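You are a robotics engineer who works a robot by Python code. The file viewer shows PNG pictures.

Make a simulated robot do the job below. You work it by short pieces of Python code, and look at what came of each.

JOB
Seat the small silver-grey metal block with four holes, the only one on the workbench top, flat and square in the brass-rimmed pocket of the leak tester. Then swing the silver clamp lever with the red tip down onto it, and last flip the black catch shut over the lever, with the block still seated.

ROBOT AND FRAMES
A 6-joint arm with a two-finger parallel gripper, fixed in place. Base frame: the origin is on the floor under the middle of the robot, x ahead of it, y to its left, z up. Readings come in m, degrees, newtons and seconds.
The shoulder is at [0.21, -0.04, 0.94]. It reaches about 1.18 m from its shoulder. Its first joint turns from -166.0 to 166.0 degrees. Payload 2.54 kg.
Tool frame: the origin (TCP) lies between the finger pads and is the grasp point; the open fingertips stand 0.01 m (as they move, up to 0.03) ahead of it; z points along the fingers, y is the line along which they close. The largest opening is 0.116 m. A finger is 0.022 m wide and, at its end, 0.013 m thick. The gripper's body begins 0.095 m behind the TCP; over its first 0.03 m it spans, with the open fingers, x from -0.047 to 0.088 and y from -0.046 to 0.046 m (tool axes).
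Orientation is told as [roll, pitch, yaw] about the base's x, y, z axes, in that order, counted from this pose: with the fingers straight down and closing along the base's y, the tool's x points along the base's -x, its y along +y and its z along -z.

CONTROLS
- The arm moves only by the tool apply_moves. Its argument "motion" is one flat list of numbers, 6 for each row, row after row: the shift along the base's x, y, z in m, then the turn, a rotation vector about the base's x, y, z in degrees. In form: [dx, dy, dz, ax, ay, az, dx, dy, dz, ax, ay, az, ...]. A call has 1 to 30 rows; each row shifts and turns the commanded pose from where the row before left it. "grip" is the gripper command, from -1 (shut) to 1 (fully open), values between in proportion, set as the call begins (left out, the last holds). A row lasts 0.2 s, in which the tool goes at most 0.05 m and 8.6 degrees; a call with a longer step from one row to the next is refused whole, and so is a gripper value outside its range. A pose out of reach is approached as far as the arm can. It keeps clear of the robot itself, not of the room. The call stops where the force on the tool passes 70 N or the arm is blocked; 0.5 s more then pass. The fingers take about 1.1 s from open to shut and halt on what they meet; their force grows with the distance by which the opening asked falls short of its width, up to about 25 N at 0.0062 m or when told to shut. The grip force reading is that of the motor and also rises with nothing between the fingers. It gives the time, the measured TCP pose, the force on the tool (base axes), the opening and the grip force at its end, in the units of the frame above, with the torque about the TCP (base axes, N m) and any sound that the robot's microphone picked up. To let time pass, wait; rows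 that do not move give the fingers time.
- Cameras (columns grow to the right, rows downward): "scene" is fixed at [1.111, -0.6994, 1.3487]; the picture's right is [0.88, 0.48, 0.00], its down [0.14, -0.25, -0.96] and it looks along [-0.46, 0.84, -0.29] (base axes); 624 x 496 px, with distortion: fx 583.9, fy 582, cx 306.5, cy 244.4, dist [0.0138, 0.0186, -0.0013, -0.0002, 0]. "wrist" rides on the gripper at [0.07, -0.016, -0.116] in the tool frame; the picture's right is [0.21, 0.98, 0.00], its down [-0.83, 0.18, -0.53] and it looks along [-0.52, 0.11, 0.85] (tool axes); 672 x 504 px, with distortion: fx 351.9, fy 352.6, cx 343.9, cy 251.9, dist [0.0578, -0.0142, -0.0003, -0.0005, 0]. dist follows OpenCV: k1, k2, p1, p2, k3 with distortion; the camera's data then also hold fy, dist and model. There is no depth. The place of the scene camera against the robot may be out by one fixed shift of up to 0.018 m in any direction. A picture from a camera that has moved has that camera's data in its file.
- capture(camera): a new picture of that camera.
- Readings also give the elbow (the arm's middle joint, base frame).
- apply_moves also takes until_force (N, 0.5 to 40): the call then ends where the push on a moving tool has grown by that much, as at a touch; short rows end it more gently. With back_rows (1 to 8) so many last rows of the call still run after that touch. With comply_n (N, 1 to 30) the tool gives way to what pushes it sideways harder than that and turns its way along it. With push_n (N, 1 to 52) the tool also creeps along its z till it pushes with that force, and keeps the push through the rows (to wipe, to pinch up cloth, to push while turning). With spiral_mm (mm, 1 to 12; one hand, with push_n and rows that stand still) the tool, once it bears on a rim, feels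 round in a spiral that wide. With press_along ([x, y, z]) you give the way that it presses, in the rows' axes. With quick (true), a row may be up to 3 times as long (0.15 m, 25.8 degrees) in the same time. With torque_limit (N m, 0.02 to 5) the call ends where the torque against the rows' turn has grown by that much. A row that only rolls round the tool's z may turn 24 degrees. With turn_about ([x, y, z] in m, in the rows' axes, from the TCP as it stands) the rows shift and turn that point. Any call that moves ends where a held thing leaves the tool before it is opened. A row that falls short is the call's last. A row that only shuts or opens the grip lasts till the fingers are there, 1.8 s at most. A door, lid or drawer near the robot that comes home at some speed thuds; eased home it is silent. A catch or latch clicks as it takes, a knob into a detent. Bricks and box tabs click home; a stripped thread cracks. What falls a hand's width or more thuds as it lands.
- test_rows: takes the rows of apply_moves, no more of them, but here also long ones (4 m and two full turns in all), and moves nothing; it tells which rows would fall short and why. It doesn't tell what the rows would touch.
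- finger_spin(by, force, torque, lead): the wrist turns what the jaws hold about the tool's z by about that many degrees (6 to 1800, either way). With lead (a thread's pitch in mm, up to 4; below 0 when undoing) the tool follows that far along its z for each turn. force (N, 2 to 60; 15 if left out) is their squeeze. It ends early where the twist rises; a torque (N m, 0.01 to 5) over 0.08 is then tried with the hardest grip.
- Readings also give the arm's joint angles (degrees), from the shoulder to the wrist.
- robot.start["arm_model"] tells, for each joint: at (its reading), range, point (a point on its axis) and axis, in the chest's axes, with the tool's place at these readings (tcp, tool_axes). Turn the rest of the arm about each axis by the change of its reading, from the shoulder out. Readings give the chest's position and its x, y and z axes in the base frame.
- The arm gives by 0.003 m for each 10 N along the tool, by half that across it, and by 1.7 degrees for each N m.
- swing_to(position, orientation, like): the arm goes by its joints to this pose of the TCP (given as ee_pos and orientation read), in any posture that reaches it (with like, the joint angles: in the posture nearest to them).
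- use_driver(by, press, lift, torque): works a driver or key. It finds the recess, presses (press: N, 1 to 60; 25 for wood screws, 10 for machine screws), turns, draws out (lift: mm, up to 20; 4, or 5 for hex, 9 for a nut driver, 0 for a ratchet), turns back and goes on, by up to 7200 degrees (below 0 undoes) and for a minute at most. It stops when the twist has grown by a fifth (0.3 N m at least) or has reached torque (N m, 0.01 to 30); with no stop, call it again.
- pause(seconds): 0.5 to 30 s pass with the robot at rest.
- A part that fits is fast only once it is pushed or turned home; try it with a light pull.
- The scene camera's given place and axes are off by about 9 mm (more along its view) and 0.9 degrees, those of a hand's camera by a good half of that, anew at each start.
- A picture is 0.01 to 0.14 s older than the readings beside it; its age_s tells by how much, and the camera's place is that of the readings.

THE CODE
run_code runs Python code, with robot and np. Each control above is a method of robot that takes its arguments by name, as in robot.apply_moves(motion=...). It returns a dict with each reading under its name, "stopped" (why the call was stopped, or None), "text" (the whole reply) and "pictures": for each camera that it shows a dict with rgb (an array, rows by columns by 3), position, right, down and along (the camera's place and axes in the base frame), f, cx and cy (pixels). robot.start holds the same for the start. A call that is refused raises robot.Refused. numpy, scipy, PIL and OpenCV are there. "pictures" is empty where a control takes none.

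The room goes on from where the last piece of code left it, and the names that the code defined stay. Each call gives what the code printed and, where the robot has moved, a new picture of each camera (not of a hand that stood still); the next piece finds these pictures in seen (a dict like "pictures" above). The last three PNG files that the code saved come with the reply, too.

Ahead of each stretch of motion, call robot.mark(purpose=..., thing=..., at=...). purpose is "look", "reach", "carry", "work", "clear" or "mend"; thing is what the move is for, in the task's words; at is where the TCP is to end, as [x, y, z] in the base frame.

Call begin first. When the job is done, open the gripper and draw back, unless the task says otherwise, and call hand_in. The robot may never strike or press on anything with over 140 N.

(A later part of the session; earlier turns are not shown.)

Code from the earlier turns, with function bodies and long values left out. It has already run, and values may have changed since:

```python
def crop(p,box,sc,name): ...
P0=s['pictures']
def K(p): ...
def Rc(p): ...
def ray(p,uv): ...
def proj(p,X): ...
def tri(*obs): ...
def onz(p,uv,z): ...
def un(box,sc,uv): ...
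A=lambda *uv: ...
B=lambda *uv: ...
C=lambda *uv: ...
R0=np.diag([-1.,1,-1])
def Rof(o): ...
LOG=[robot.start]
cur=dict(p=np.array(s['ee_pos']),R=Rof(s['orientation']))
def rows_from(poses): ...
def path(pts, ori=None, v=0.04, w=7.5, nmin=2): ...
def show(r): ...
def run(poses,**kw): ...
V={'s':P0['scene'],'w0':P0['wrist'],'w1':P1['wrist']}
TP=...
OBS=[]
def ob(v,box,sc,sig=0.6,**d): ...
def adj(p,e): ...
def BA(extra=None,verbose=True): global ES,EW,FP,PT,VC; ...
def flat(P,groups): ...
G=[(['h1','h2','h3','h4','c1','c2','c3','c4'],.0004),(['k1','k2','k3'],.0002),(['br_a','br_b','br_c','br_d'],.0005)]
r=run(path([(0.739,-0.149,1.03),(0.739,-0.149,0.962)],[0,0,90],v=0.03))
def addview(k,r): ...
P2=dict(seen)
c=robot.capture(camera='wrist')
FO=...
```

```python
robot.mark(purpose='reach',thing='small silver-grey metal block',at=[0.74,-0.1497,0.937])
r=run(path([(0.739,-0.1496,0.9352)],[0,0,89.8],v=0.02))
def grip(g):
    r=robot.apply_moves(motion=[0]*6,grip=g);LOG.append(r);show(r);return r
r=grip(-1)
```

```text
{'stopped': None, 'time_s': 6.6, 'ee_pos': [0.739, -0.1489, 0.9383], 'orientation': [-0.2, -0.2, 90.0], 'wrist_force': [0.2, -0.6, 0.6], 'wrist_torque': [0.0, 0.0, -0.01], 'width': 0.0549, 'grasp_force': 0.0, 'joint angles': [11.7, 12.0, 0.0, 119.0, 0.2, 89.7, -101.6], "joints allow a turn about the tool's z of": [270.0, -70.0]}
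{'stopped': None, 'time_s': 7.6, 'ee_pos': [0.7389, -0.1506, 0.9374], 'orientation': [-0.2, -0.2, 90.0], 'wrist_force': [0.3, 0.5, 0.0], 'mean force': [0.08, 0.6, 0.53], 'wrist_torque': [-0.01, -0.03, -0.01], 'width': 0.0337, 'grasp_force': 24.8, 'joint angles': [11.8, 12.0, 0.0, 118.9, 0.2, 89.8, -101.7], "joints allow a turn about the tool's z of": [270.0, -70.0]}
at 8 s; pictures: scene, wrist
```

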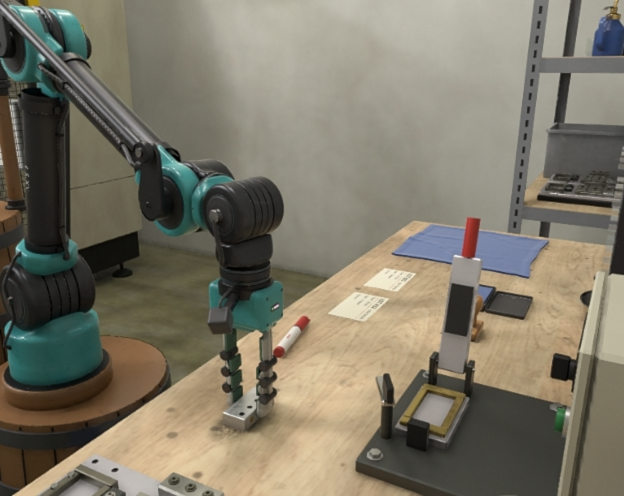

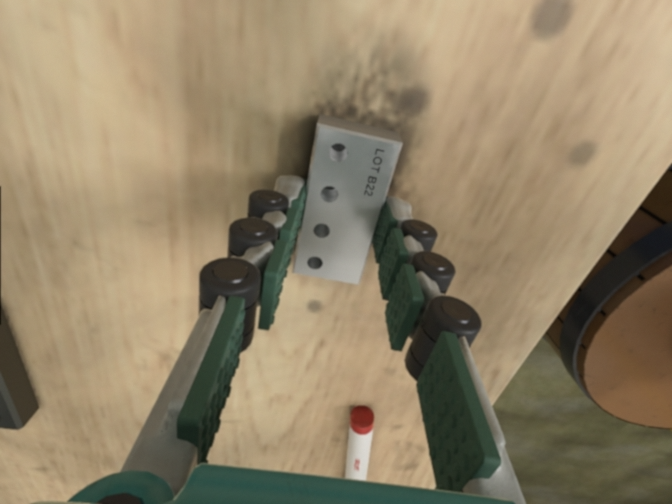

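```python
addview('w3',r);P3=dict(seen)
crop(P3['wrist'],(260,70,440,320),5,'a.png')
crop(P3['scene'],(200,330,300,440),10,'c.png')
S=VC['s']
print('tongue',tri((S,un((360,360),10,(160,170))),(VC['w1'],un((0,0),5,(380,832))),(VC['w0'],un((175,340),10,(478,243)))))
print('tongue2',onz(VC['w1'],un((0,0),5,(287,862)),0.969),'rear',onz(VC['w1'],un((0,0),5,(25,385)),0.969))
print('post',onz(S,un((360,360),10,(262,765)),0.9126),onz(VC['w1'],un((0,0),5,(320,420)),0.9126))
print('green',tri((S,(559,419)),(VC['w0'],(193,446))),'switch',tri((S,(556,365)),(VC['w0'],(253,447))))
print('levtop',tri((S,un((340,200),4,(455,226))),(VC['w0'],un((150,240),5,(652,1125)))))
```

```text
w3 [ 0.0682 -0.0155 -0.1166]
tongue (array([ 0.8948, -0.0923,  0.9674]), [0.0006, 0.001, 0.0006])
tongue2 [ 0.9062 -0.0869  0.969 ] rear [ 0.9226 -0.142   0.969 ]
post [ 0.9251 -0.1285  0.9126] [ 0.9282 -0.1299  0.9126]
green (array([ 1.1116, -0.1306,  1.0001]), [0.0008, 0.0008]) switch (array([ 1.0954, -0.0113,  0.9994]), [0.0001, 0.0001])
levtop (array([0.9484, 0.042 , 1.1003]), [0.0005, 0.0005])
at 8 s; pictures: a.png, c.png
```

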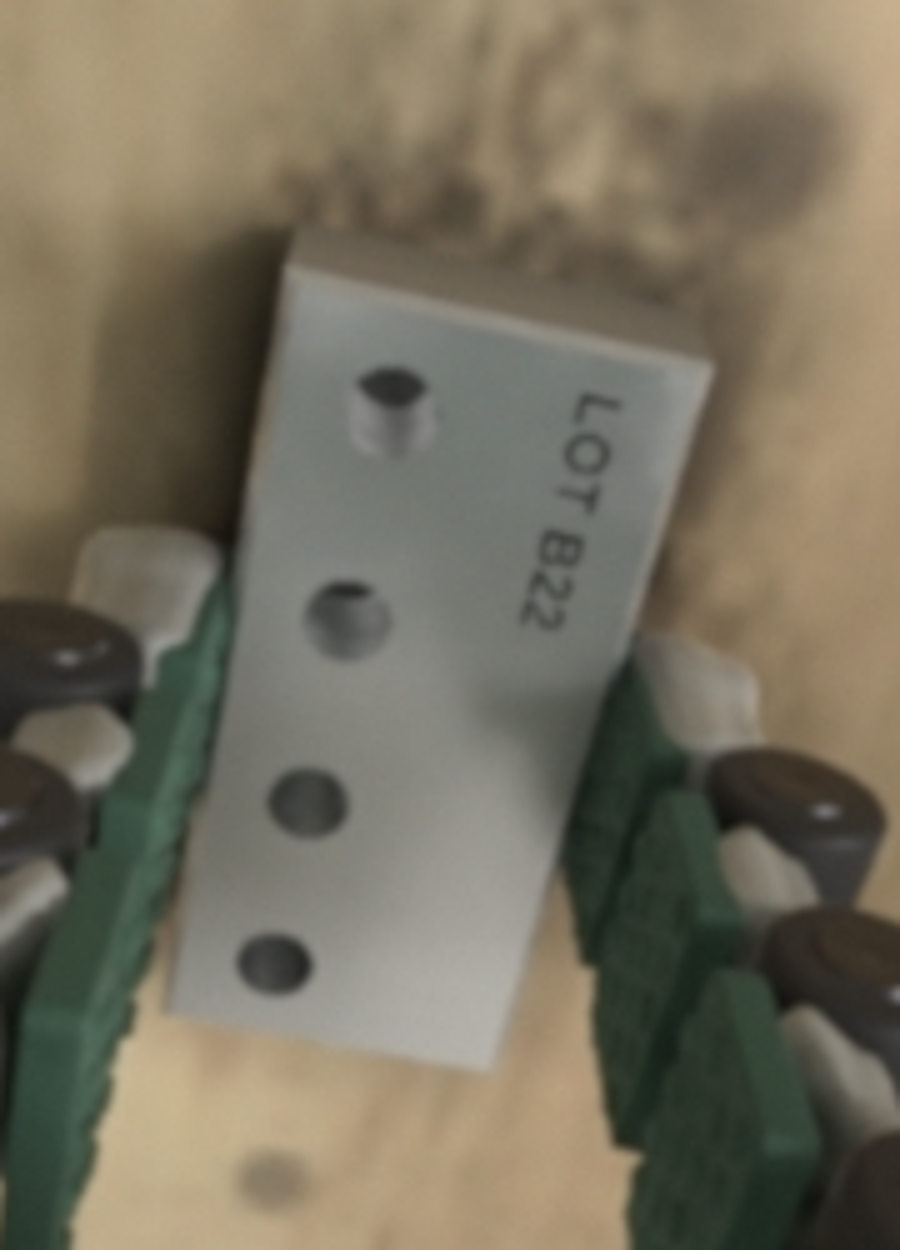

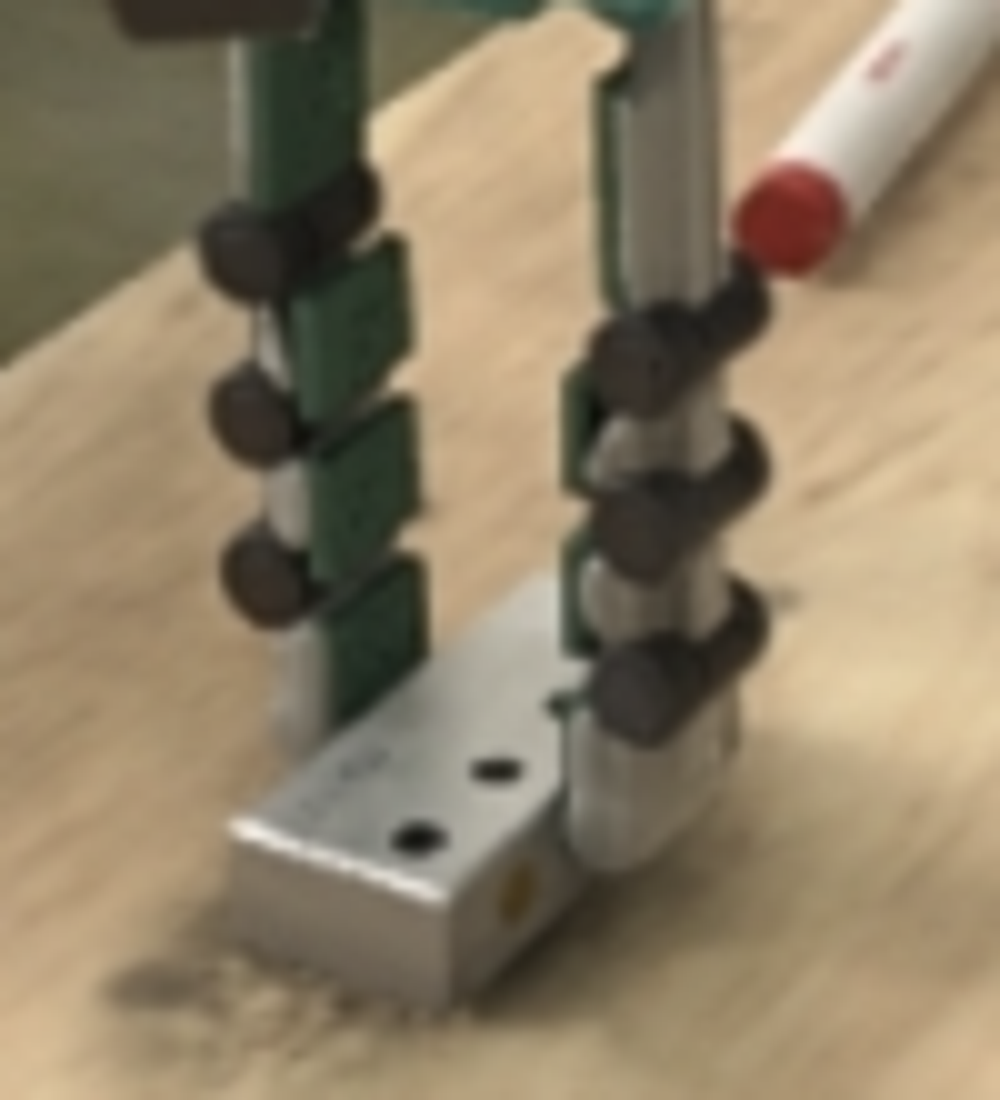

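```python
robot.mark(purpose='carry',thing='small silver-grey metal block',at=[0.966,-0.07,0.967])
ps=path([(0.739,-0.148,1.06),(0.82,-0.095,1.09),(0.96,-0.072,1.06)],[0,0,90.3],v=0.035)
print(np.array([p for p,_ in ps]))
r=run(ps)
```

```text
[[ 0.7395 -0.1491  0.9511]
 [ 0.7438 -0.1461  0.9825]
 [ 0.754  -0.1399  1.0119]
 [ 0.7714 -0.1307  1.0368]
 [ 0.7951 -0.1196  1.0547]
 [ 0.8229 -0.1084  1.0653]
 [ 0.8526 -0.0979  1.07  ]
 [ 0.883  -0.0888  1.0705]
 [ 0.9138 -0.0811  1.068 ]
 [ 0.9446 -0.0747  1.0631]
 [ 0.96   -0.072   1.06  ]]
{'stopped': None, 'time_s': 10.4, 'ee_pos': [0.9587, -0.0713, 1.0619], 'orientation': [-0.1, -0.2, 90.0], 'wrist_force': [0.4, 0.5, -1.5], 'wrist_torque': [0.01, 0.01, -0.01], 'width': 0.0337, 'grasp_force': 24.4, 'joint angles': [2.4, 34.7, 0.0, 89.7, 0.2, 89.8, -92.4], "joints allow a turn about the tool's z of": [260.0, -80.0]}
at 10 s; pictures: scene, wrist
```

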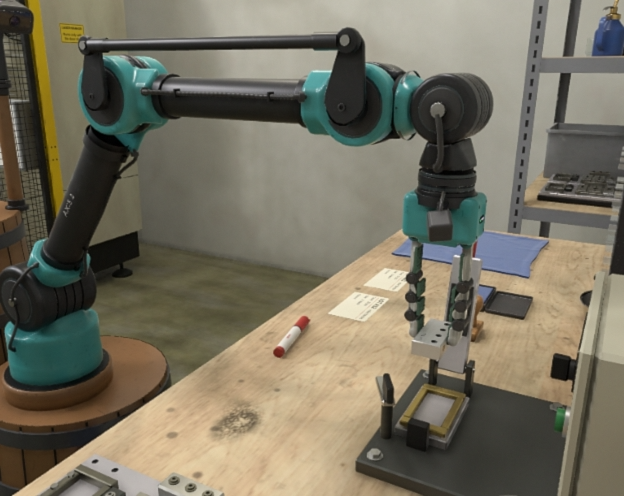

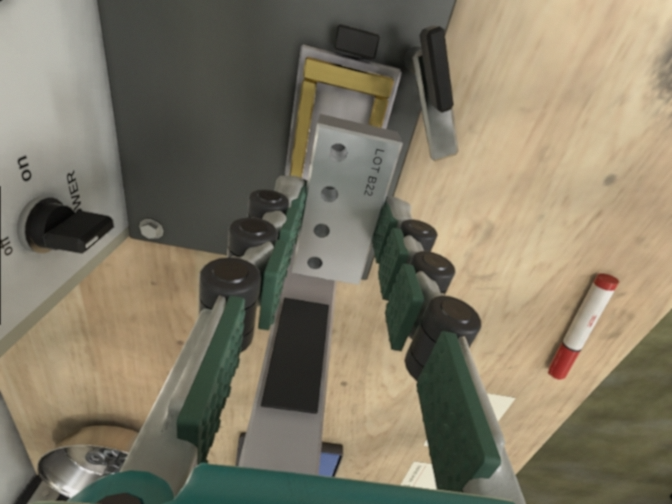

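```python
addview('w4',r);P4=dict(seen)
crop(P4['wrist'],(275,15,470,200),6,'a.png')
crop(P4['wrist'],(220,220,400,490),5,'b.png')
crop(P4['scene'],(370,310,490,460),8,'c.png')
```

```text
w4 [ 0.0706 -0.0159 -0.1147]
at 10 s; pictures: a.png, b.png, c.png
```

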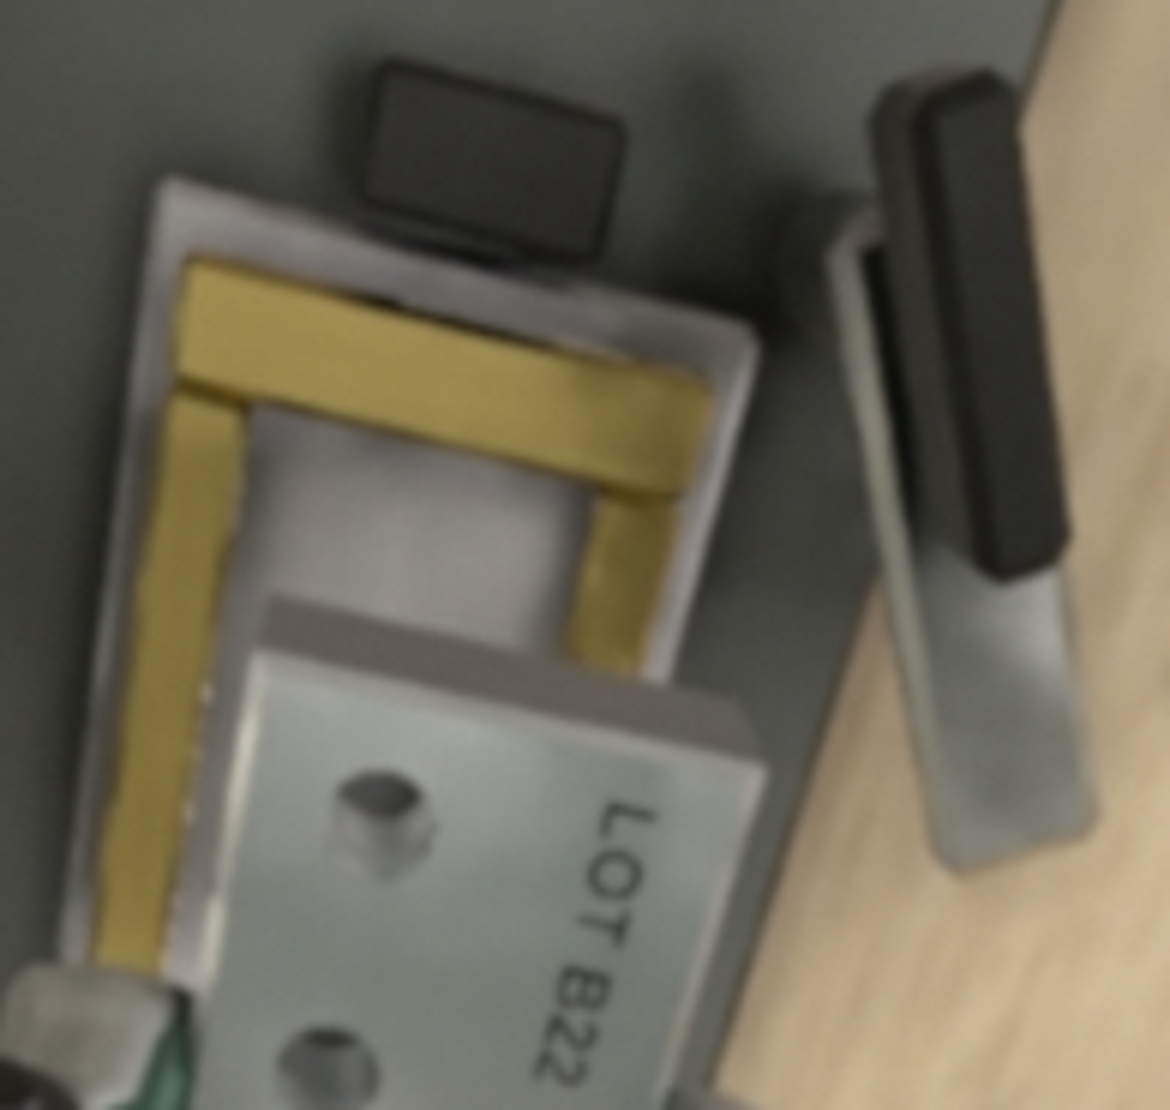

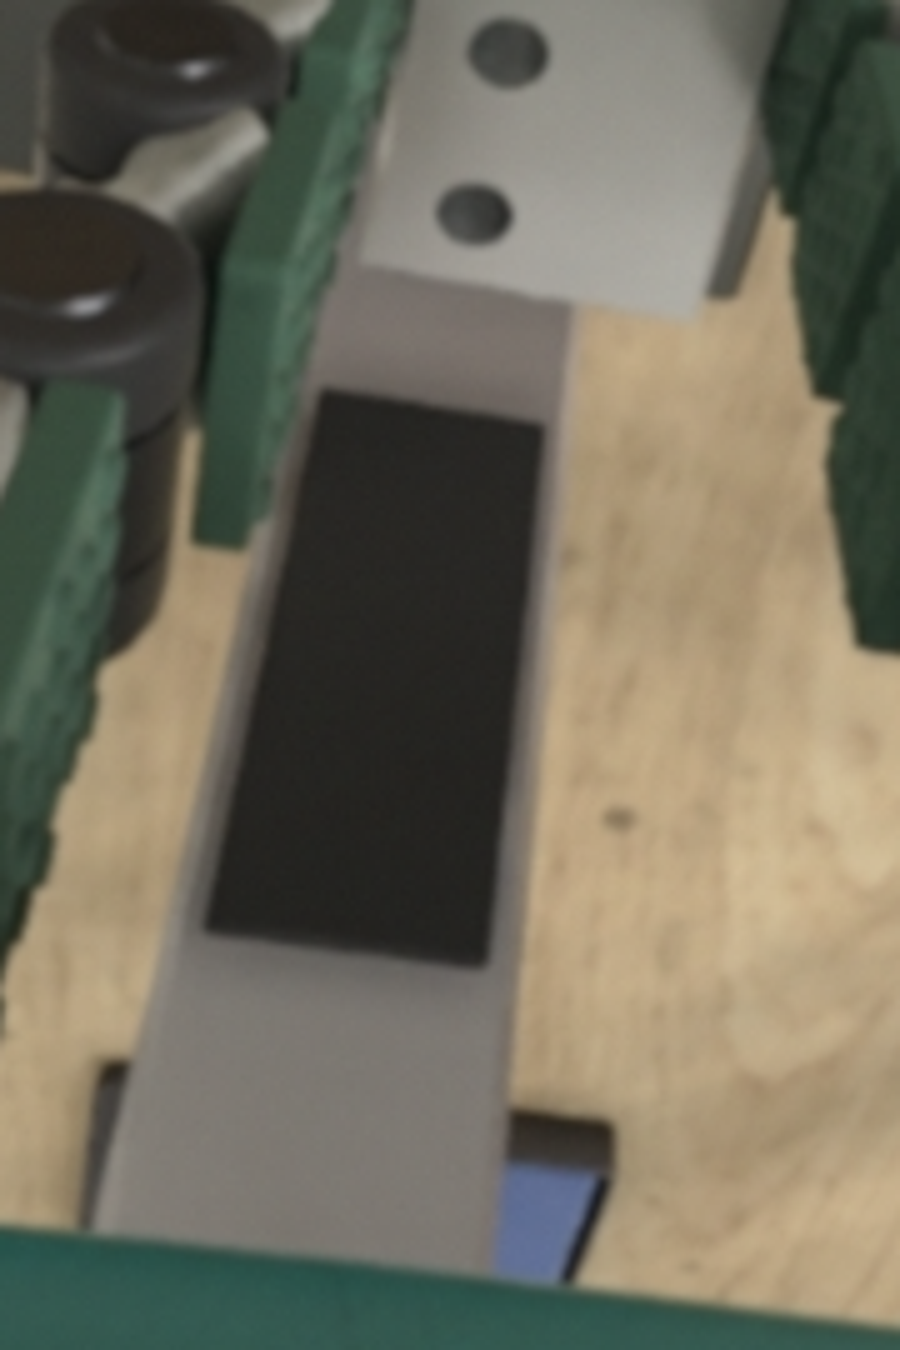

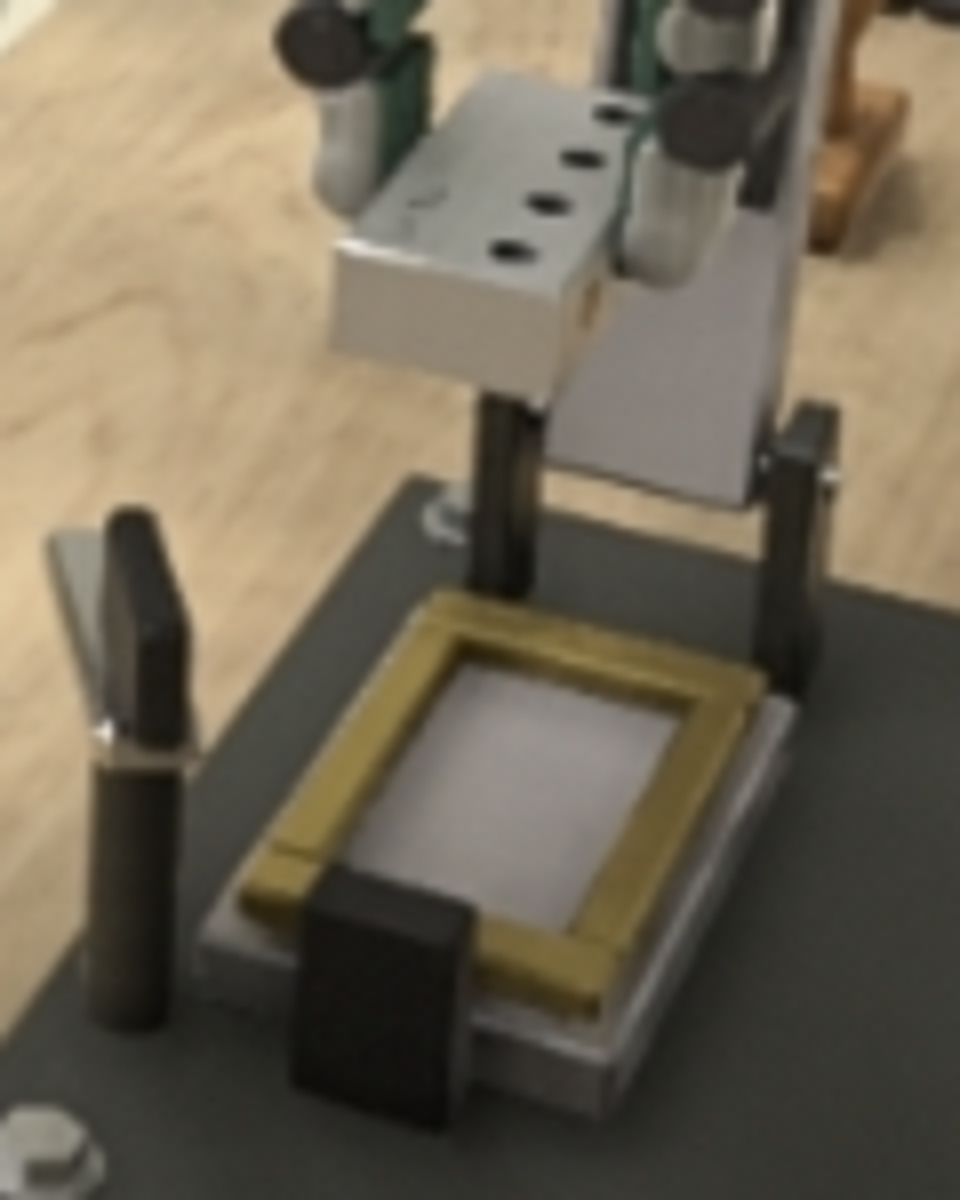

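```python
OBS[:]=[o for o in OBS if not(o[0]=='s' and o[1] in('br_a','br_b','br_c','br_d','nest_a'))]
ob('s',(370,310),8,0.6,br_a=(238,889),br_b=(435,590),br_c=(768,673),br_d=(598,994),nest_a=(198,940),nest_d=(612,1066),in_b=(455,637),in_c=(700,698),in_d=(570,932),
   st_a=(300,905),st_d=(452,948),st_c=(477,907),st_b=(332,866),H1=(512,250),H2=(549,204),H3=(583,159),H4=(615,115),C1=(336,243),C4=(560,298),C2=(490,70),tg_a=(47,536))
ob('w4',(275,15),6,0.7,br_a=(714,380),br_d=(187,255),nest_a=(760,325),nest_d=(163,177),in_d=(247,402),st_a=(630,118),st_d=(381,55),st_c=(355,203),st_b=(600,262),H1=(385,824),C1=(768,768),C4=(257,648),tg_a=(1102,830),tg_b=(948,877))
ob('w4',(220,220),5,0.5,H3=(508,52),H4=(474,213),C2=(697,320),pd_a=(321,389),pd_b=(545,426),pd_c=(487,968),pd_d=(204,932))
ob('w4',(275,15),6,0.5,H2=(328,1074))
ob('w1',(0,0),5,1.2,tg_a=(385,832),tg_b=(285,865),in_b=(240,1048))
ob('s',(340,200),4,0.7,pd_a=(508,545),pd_b=(417,527),pd_c=(447,334),pd_d=(536,349))
ob('w4',(0,0),1,0.8,k1=(610,180),bolt3=(150,229))
ob('s',(340,200),4,1.2,bolt3=(860,826))
G[2]=(['br_a','br_b','br_c','br_d','in_b','in_c','in_d'],.0004)
G+=[(['st_a','st_b','st_c','st_d'],.0004),(['nest_a','nest_b','nest_d'],.0004),(['H1','H2','H3','H4','C1','C2','C4'],.0005)]
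def ex(P):
    return np.r_[flat(P,G),(np.linalg.norm(P['H1']-P['H4'])-np.linalg.norm(P['h1']-P['h4']))/.0001,((P['H2']-P['h2'])[2]-(V['w4']['position']-V['w3']['position'])[2])/.0005]
BA(ex)
```

```text
rms 0.4541388917941377 EW [ 0.002   0.0017  0.0003 -0.0015 -0.0019 -0.0017] ES [ 0.0077  0.0061 -0.0184 -0.0125  0.0027 -0.006 ] FP [0.0109 0.0297 0.0002] [0.0002 0.0032 0.0003]
C1 [ 0.9426 -0.1087  1.0389] [0.0006 0.0007 0.0031] [('s', 0.2), ('w4', 0.1)]
C2 [ 0.9429 -0.0384  1.0389] [0.0006 0.001  0.0031] [('s', 0.9), ('w4', 0.2)]
C4 [ 0.976  -0.1089  1.0388] [0.0006 0.0008 0.0031] [('s', 0.4), ('w4', 0.1)]
H1 [ 0.966  -0.1     1.0391] [0.0006 0.0008 0.0031] [('s', 0.4), ('w4', 0.1)]
H2 [ 0.9663 -0.082   1.0389] [0.0006 0.0008 0.003 ] [('s', 0.3), ('w4', 0.0)]
H3 [ 0.9664 -0.0641  1.039 ] [0.0006 0.0009 0.0031] [('s', 0.2), ('w4', 0.0)]
H4 [ 0.9664 -0.0462  1.0389] [0.0006 0.0008 0.0031] [('s', 0.3), ('w4', 0.1)]
bolt3 [1.0979 0.0312 0.9211] [0.0015 0.0021 0.0039] [('w4', 0.3), ('s', 1.3)]
br_a [ 0.9374 -0.1201  0.9344] [0.0006 0.0007 0.0031] [('w0', 0.7), ('s', 0.1), ('w4', 0.2)]
br_b [ 0.937  -0.0214  0.9344] [0.0008 0.001  0.0031] [('w0', 1.8), ('w1', 0.9), ('s', 0.2)]
br_c [ 0.9926 -0.0198  0.9345] [0.001  0.0013 0.0031] [('w0', 0.7), ('s', 0.3)]
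br_d [ 0.9921 -0.1195  0.9345] [0.0007 0.0008 0.0031] [('w0', 1.0), ('s', 0.2), ('w4', 0.2)]
c1 [ 0.7233 -0.1853  0.9158] [0.0004 0.0006 0.0031] [('s', 0.6), ('w0', 0.7), ('w1', 0.4), ('w2', 0.4)]
c2 [ 0.7236 -0.1142  0.9158] [0.0004 0.0007 0.0031] [('s', 0.4), ('w0', 1.3), ('w1', 0.1), ('w2', 0.2)]
c3 [ 0.7562 -0.1148  0.916 ] [0.0004 0.0006 0.0031] [('s', 0.4), ('w0', 0.1), ('w1', 0.4), ('w2', 0.6)]
c4 [ 0.7566 -0.1855  0.9159] [0.0004 0.0006 0.0031] [('s', 0.5), ('w0', 0.1), ('w1', 0.3), ('w2', 0.3)]
h1 [ 0.747  -0.1768  0.9162] [0.0003 0.0006 0.003 ] [('s', 0.2), ('w0', 0.2), ('w1', 0.3), ('w2', 0.1)]
h2 [ 0.7471 -0.1588  0.9162] [0.0003 0.0005 0.003 ] [('s', 0.1), ('w0', 0.1), ('w1', 0.1), ('w2', 0.0)]
h3 [ 0.7471 -0.1408  0.9162] [0.0003 0.0005 0.003 ] [('s', 0.1), ('w0', 0.2), ('w1', 0.1), ('w2', 0.1)]
h4 [ 0.7471 -0.1229  0.9161] [0.0003 0.0005 0.003 ] [('s', 0.1), ('w0', 0.0), ('w1', 0.1), ('w2', 0.1)]
in_b [ 0.9445 -0.0337  0.9345] [0.0008 0.0013 0.0031] [('s', 0.5), ('w1', 1.1)]
in_d [ 0.9841 -0.1078  0.9346] [0.0007 0.0008 0.0031] [('s', 0.6), ('w4', 0.3)]
k1 [ 0.7401 -0.081   0.8982] [0.0003 0.0006 0.003 ] [('s', 0.0), ('w0', 0.1), ('w1', 0.0), ('w2', 0.0), ('w4', 0.0)]
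k2 [ 0.6804 -0.0852  0.8982] [0.0004 0.0006 0.0031] [('s', 0.1), ('w0', 0.2), ('w1', 0.2)]
k3 [ 0.7196 -0.1986  0.8982] [0.0004 0.0006 0.0031] [('s', 0.4), ('w1', 0.1), ('w2', 0.2)]
k4 [ 0.6793 -0.2355  0.8982] [0.0005 0.0007 0.0031] [('w2', 0.5), ('w1', 0.9)]
k5 [ 0.6405 -0.1934  0.8982] [0.0006 0.0007 0.0031] [('w2', 0.5), ('w1', 0.7)]
nest_a [ 0.9334 -0.1254  0.9274] [0.0006 0.0007 0.0031] [('w0', 1.0), ('s', 0.2), ('w4', 0.1)]
nest_b [ 0.9334 -0.0155  0.9273] [0.0011 0.0011 0.0031] [('w0', 0.2), ('w1', 0.2)]
nest_d [ 0.9961 -0.1249  0.9272] [0.0007 0.0008 0.0031] [('s', 0.3), ('w4', 0.2)]
pd_a [0.9795 0.0109 1.0013] [0.0007 0.0019 0.0035] [('w4', 0.2), ('s', 0.7)]
pd_b [0.9501 0.0107 1.0013] [0.0007 0.002  0.0036] [('w4', 0.0), ('s', 0.1)]
pd_c [0.9497 0.0301 1.0648] [0.0008 0.004  0.0039] [('w4', 0.0), ('s', 0.0)]
pd_d [0.9793 0.0299 1.065 ] [0.0007 0.0032 0.0036] [('w4', 0.0), ('s', 0.1)]
pin [0.9342 0.0077 0.9557] [0.0017 0.0014 0.0035] [('w0', 0.3), ('w1', 0.2)]
plate2 [0.912  0.0491 0.9133] [0.0009 0.0012 0.0032] [('w0', 1.0), ('w1', 0.2), ('s', 0.7), ('w2', 0.3)]
st_a [ 0.9531 -0.1399  0.9487] [0.0006 0.0007 0.0031] [('s', 0.1), ('w4', 0.1)]
st_b [ 0.9531 -0.1285  0.9487] [0.0006 0.0007 0.0031] [('s', 0.7), ('w4', 0.4)]
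st_c [ 0.9761 -0.1282  0.9488] [0.0006 0.0007 0.0031] [('s', 0.4), ('w4', 0.2)]
st_d [ 0.9761 -0.1396  0.9488] [0.0006 0.0007 0.0031] [('s', 0.4), ('w4', 0.3)]
tg_a [ 0.8936 -0.0933  0.9684] [0.0005 0.0007 0.0031] [('s', 0.3), ('w4', 0.1), ('w1', 0.9)]
tg_b [ 0.9068 -0.0858  0.9686] [0.0005 0.0008 0.0031] [('w4', 0.1), ('w1', 0.4)]
at 10 s; pictures: none, as the robot has not moved
```

```python
robot.mark(purpose='carry',thing='small silver-grey metal block',at=[0.9647,-0.0695,0.967])
t=cur['p']+[0.0055,0.0028,-0.081]
r=run(path([t+[0,0,0.04],t],[0,0,90.6],v=0.025))
addview_pending=r
```

```text
{'stopped': None, 'time_s': 11.8, 'ee_pos': [0.9651, -0.0698, 0.9812], 'orientation': [-0.1, -0.2, 90.4], 'wrist_force': [0.5, 0.0, -0.6], 'wrist_torque': [-0.02, -0.01, -0.02], 'width': 0.0337, 'grasp_force': 24.9, 'joint angles': [2.3, 36.7, 0.0, 100.2, 0.2, 89.9, -92.7], "joints allow a turn about the tool's z of": [260.0, -80.0]}
at 12 s; pictures: scene, wrist
```

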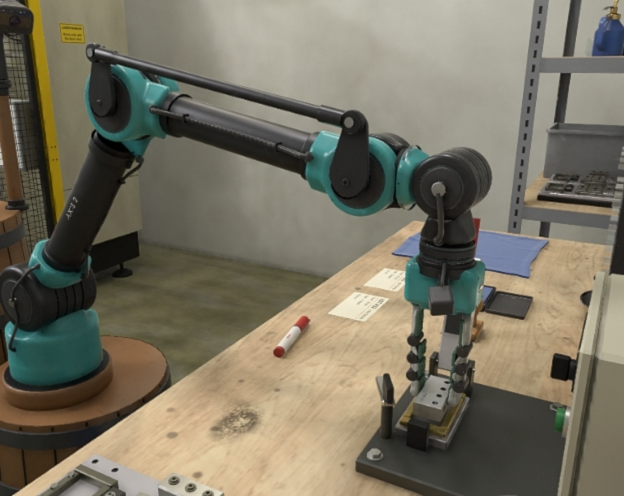

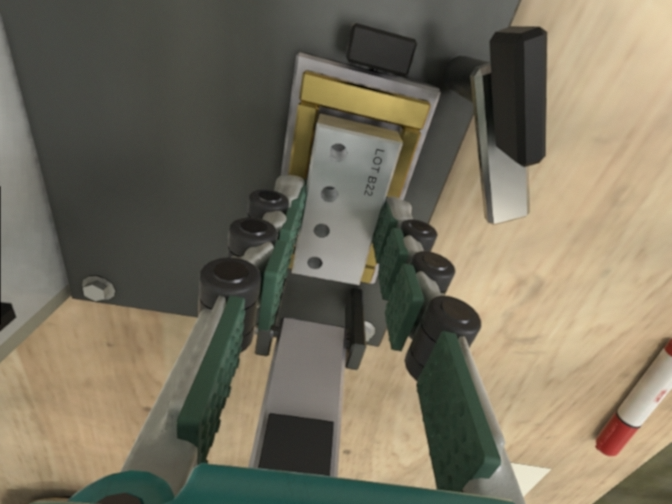

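```python
addview('w5',r);P5=dict(seen)
print(V['w5']['position']-V['w4']['position'])
crop(P5['wrist'],(260,40,520,300),5,'a.png')
crop(P5['scene'],(370,330,490,460),8,'c.png')
```

```text
w5 [ 0.07   -0.0168 -0.1144]
[ 0.0078  0.0022 -0.081 ]
at 12 s; pictures: a.png, c.png
```

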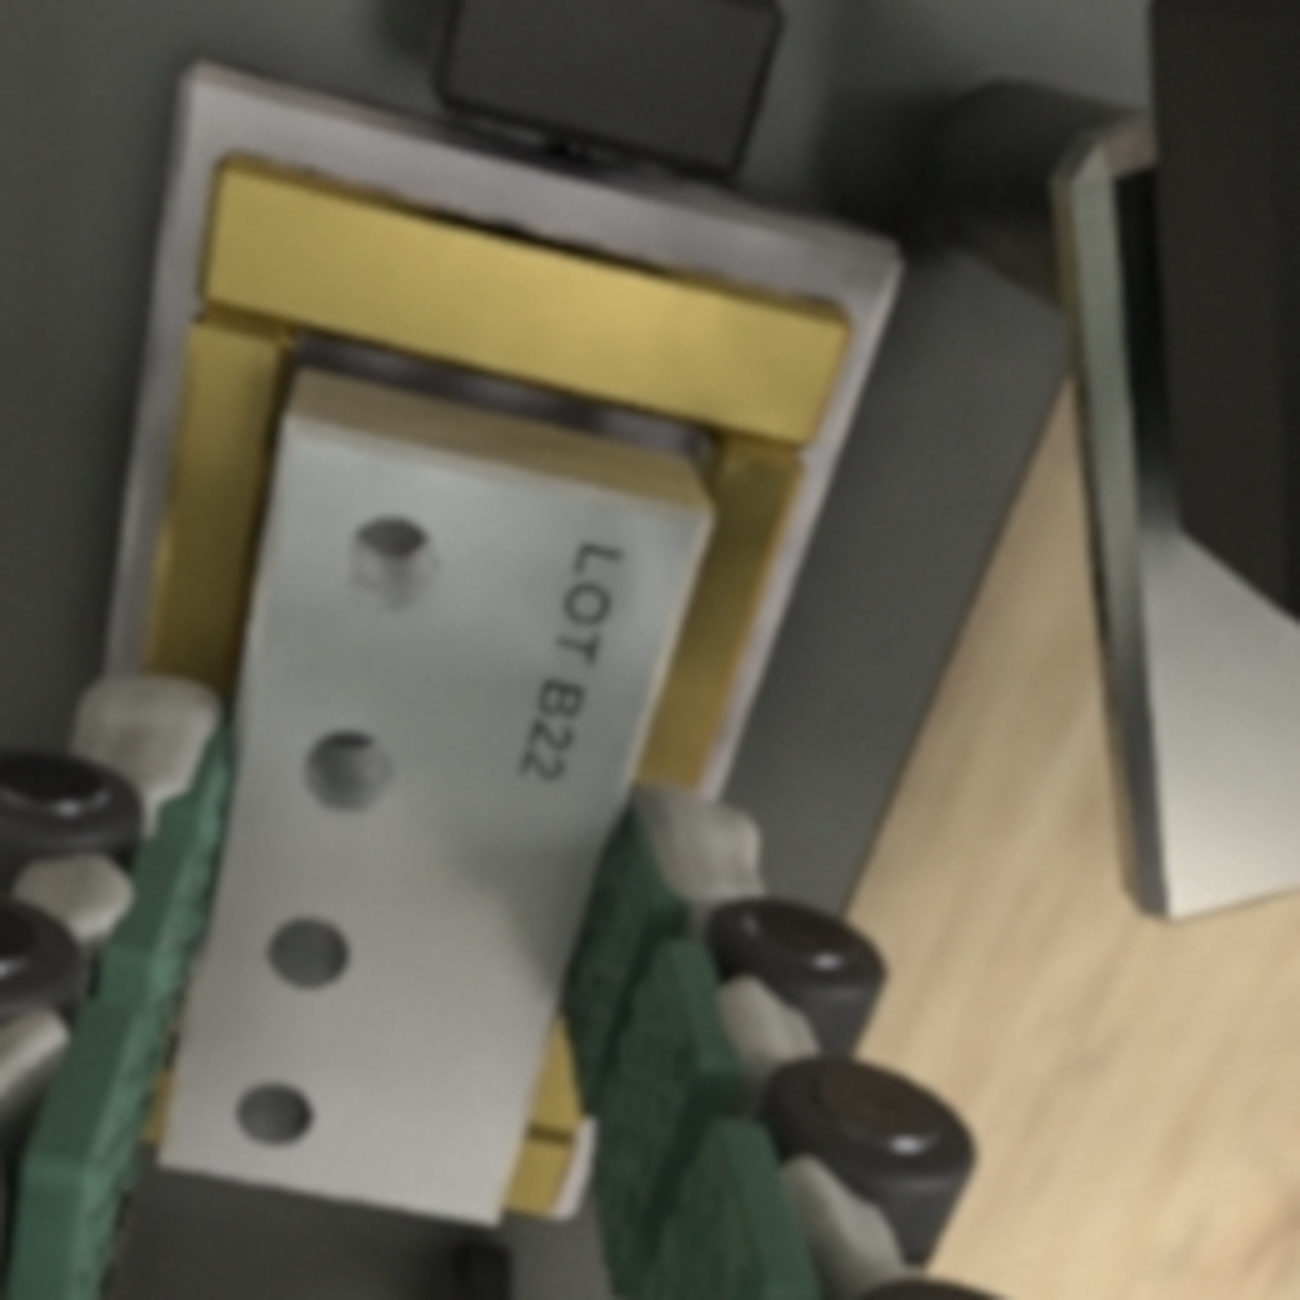

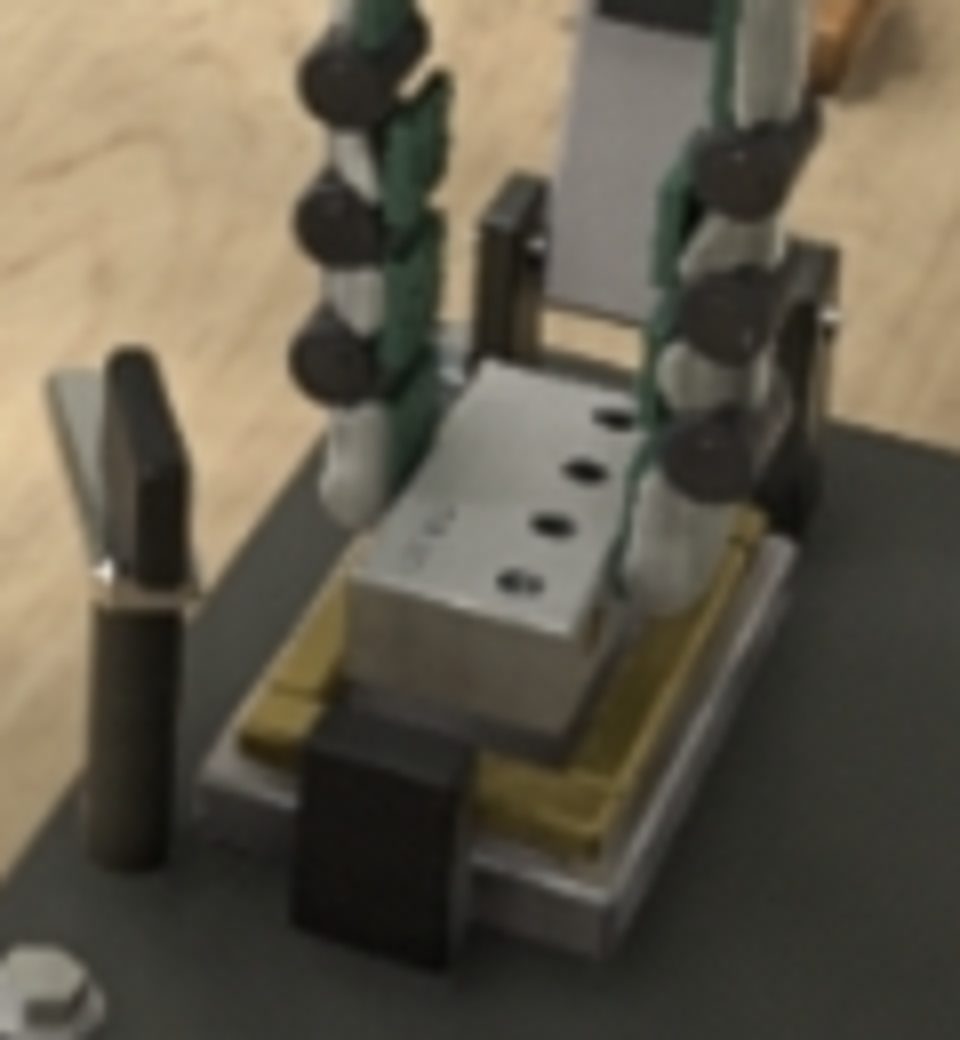

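```python
W=adj(V['w5'],EW);u=lambda *a:un((260,40),5,a)
zr=0.9344;zt=1.039-0.081
for n,uv in dict(in_d=(293,336),in_a=(718,434),out_d=(218,155),out_a=(853,312),seam_d=(195,312),seam_a=(810,455),seam_b=(578,1140),out_b=(555,1215)).items(): print(n,onz(W,u(*uv),zr))
for n,uv in dict(C4=(286,415),C1=(714,514),C2=(497,1224),C3=(162,1162),h2=(348,770),h3=(308,953),h4=(275,1114)).items(): print(n,onz(W,u(*uv),zt))
for n,uv in dict(b4=(300,368),b1=(692,460)).items(): print(n,onz(W,u(*uv),zt-0.018))
```

```text
in_d [ 0.9847 -0.1074  0.9344]
in_a [ 0.9467 -0.1078  0.9344]
out_d [ 0.993  -0.1194  0.9344]
out_a [ 0.9386 -0.1196  0.9344]
seam_d [ 0.9931 -0.1074  0.9344]
seam_a [ 0.9382 -0.1078  0.9344]
seam_b [ 0.9384 -0.0318  0.9344]
out_b [ 0.9381 -0.021   0.9344]
C4 [ 0.9835 -0.1065  0.958 ]
C1 [ 0.95   -0.1066  0.958 ]
C2 [ 0.9495 -0.0359  0.958 ]
C3 [ 0.9829 -0.036   0.958 ]
h2 [ 0.9734 -0.0797  0.958 ]
h3 [ 0.9734 -0.0617  0.958 ]
h4 [ 0.9733 -0.0439  0.958 ]
b4 [ 0.9835 -0.1062  0.94  ]
b1 [ 0.9493 -0.1063  0.94  ]
at 12 s; pictures: none, as the robot has not moved
```

```python
robot.mark(purpose='carry',thing='small silver-grey metal block',at=[0.9645,-0.069,0.967])
p0=cur['p'].copy();Rr=cur['R']
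ps=[(p0+[-0.0008,0.0009,-0.003],Rr)]+[(p0+[-0.0008,0.0009,-z],Rr) for z in (0.006,0.0085,0.0105,0.012,0.0135,0.015,0.0165)]
r=run(ps,until_force=5)
print(r['text'])
```

```text
{'stopped': "stopped in row 8: the force on the tool changed by as much as was asked; the commanded pose now lies on the row's line, as far along as the tool got", 'time_s': 13.9, 'ee_pos': [0.9645, -0.0682, 0.9682], 'orientation': [-0.1, -0.2, 90.4], 'wrist_force': [-0.2, 0.0, -0.5], 'wrist_torque': [-0.03, 0.01, -0.02], 'width': 0.0337, 'grasp_force': 24.8, 'joint angles': [2.2, 36.9, 0.0, 101.8, 0.2, 89.8, -92.6], "joints allow a turn about the tool's z of": [260.0, -80.0], 'stopped in row 8': "the force on the tool changed by as much as was asked; the commanded pose now lies on the row's line, as far along as the tool got"}
time_s: 13.9
ee_pos: [0.9645, -0.0682, 0.9682]
orientation: [-0.1, -0.2, 90.4]
wrist_force: [-0.2, 0.0, -0.5]
wrist_torque: [-0.03, 0.01, -0.02]
width: 0.0337
grasp_force: 24.8
joint angles: [2.2, 36.9, 0.0, 101.8, 0.2, 89.8, -92.6]
elbow: [0.4791, -0.0503, 1.2933]
joints allow a turn about the tool's z of: [260.0, -80.0]
chest position: [0.2108, -0.0001, 0.9389]
chest axes: [[1.0, 0.0, -0.0011], [0.0, 1.0, 0.0003], [0.0011, -0.0003, 1.0]]
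stopped in row 8: the force on the tool changed by as much as was asked; the commanded pose now lies on the row's line, as far along as the tool got
at 14 s; pictures: scene, wrist
```

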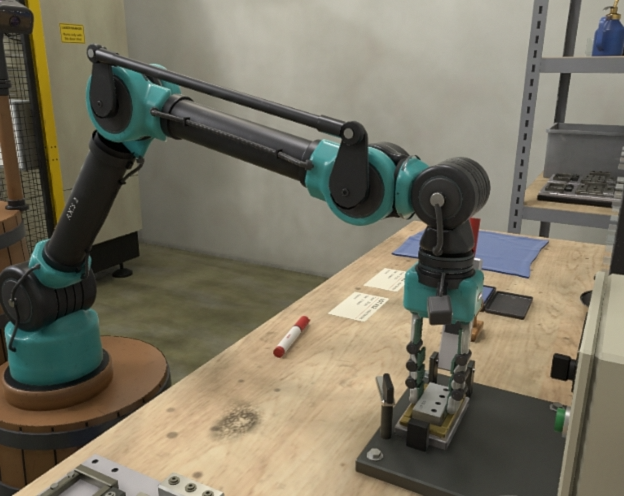

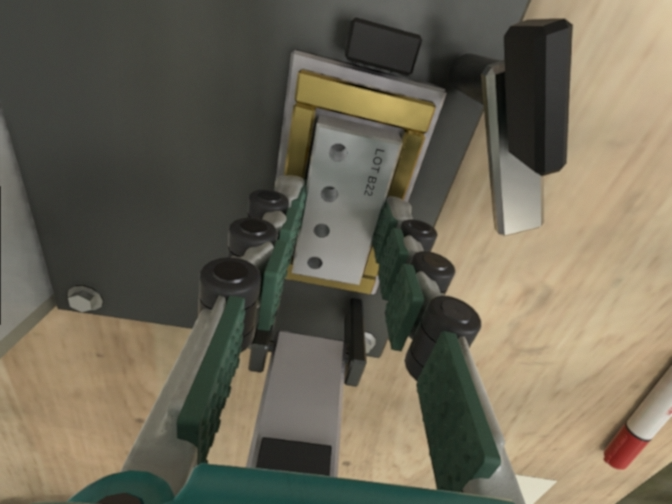

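```python
addview('w6',r);P6=dict(seen)
print(V['w6']['position']-V['w5']['position'])
crop(P6['wrist'],(430,5,590,250),5,'a.png')
crop(P6['scene'],(370,330,490,460),8,'c.png')
crop(P6['wrist'],(235,270,395,490),5,'b.png')
```

```text
w6 [ 0.0705 -0.0149 -0.1158]
[-0.0025  0.0011 -0.0116]
at 14 s; pictures: a.png, c.png, b.png
```

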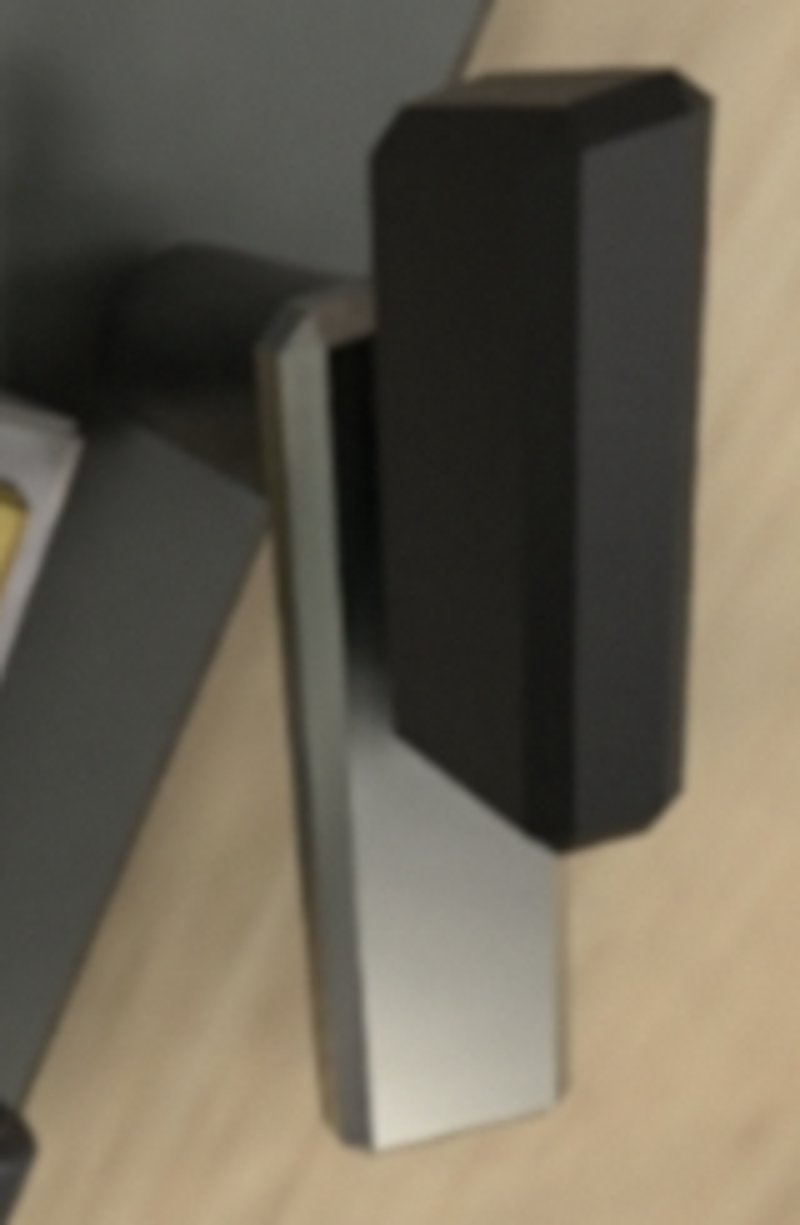

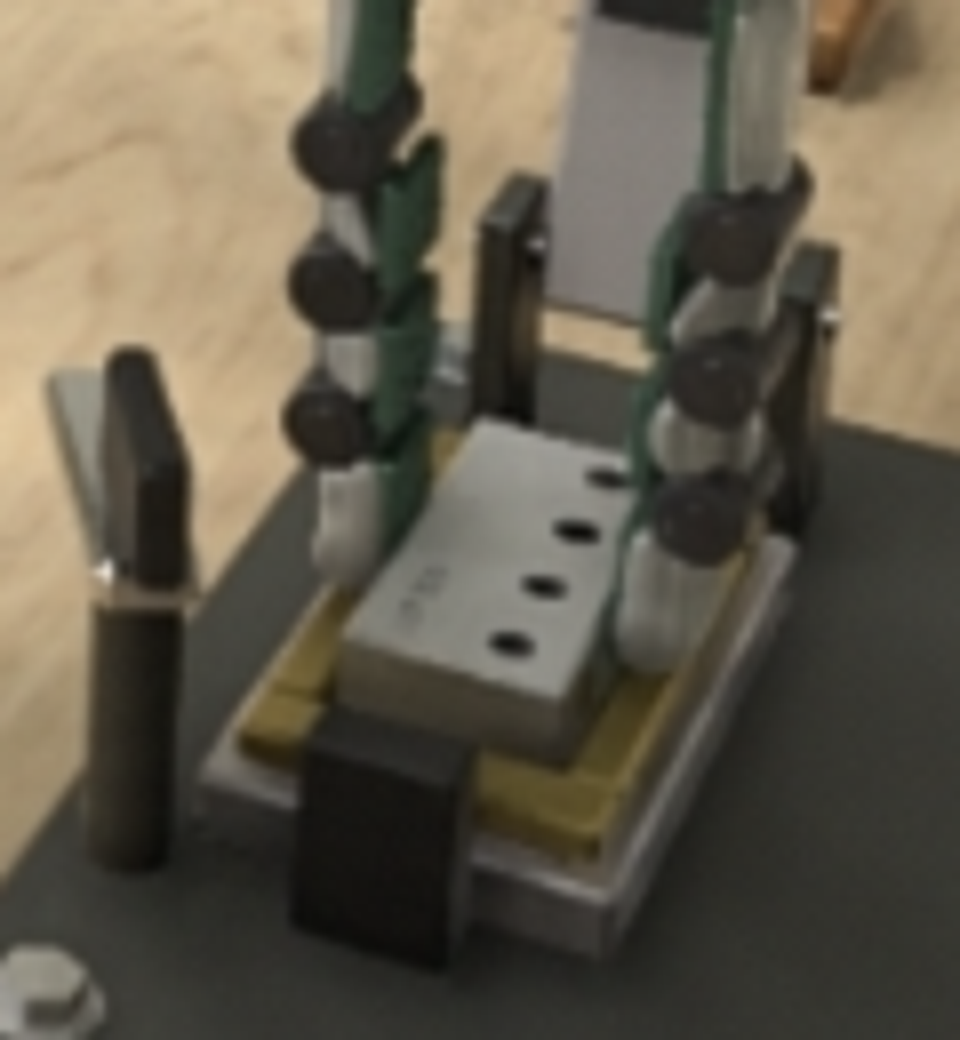

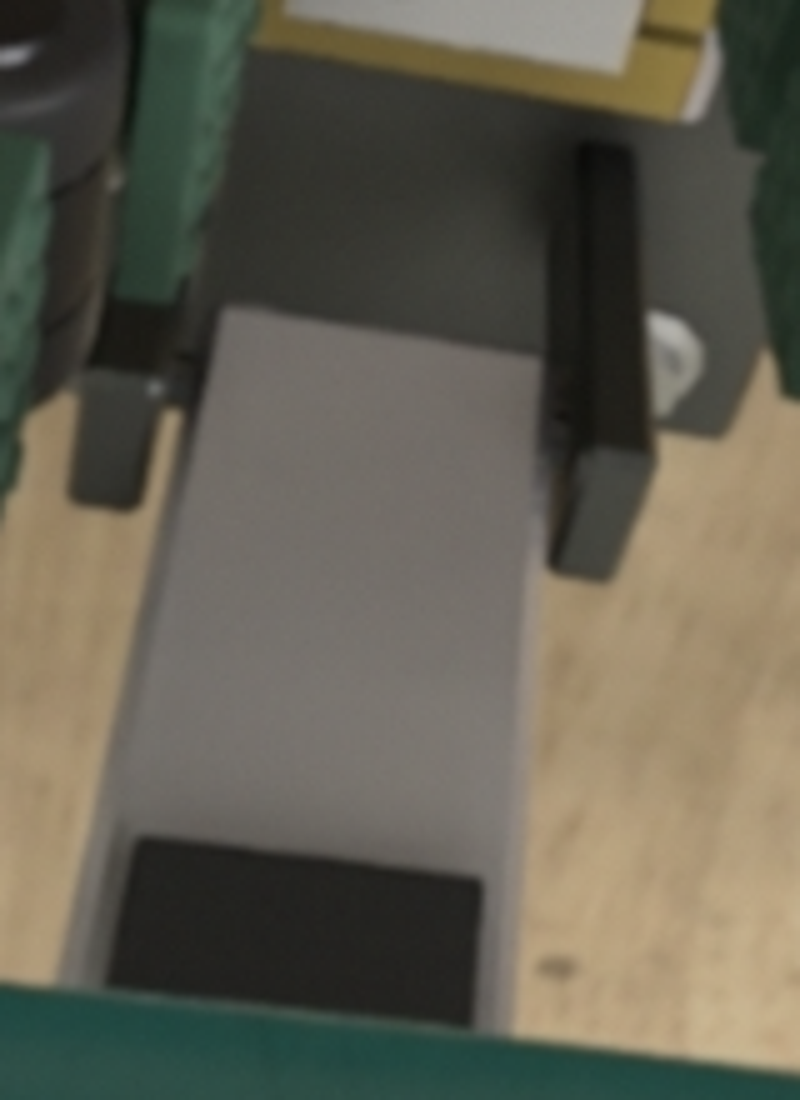

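```python
crop(P0['scene'],(435,205,505,300),10,'a.png')
crop(P5['wrist'],(430,5,590,250),5,'b.png')
```

```text
at 14 s; pictures: a.png, b.png
```

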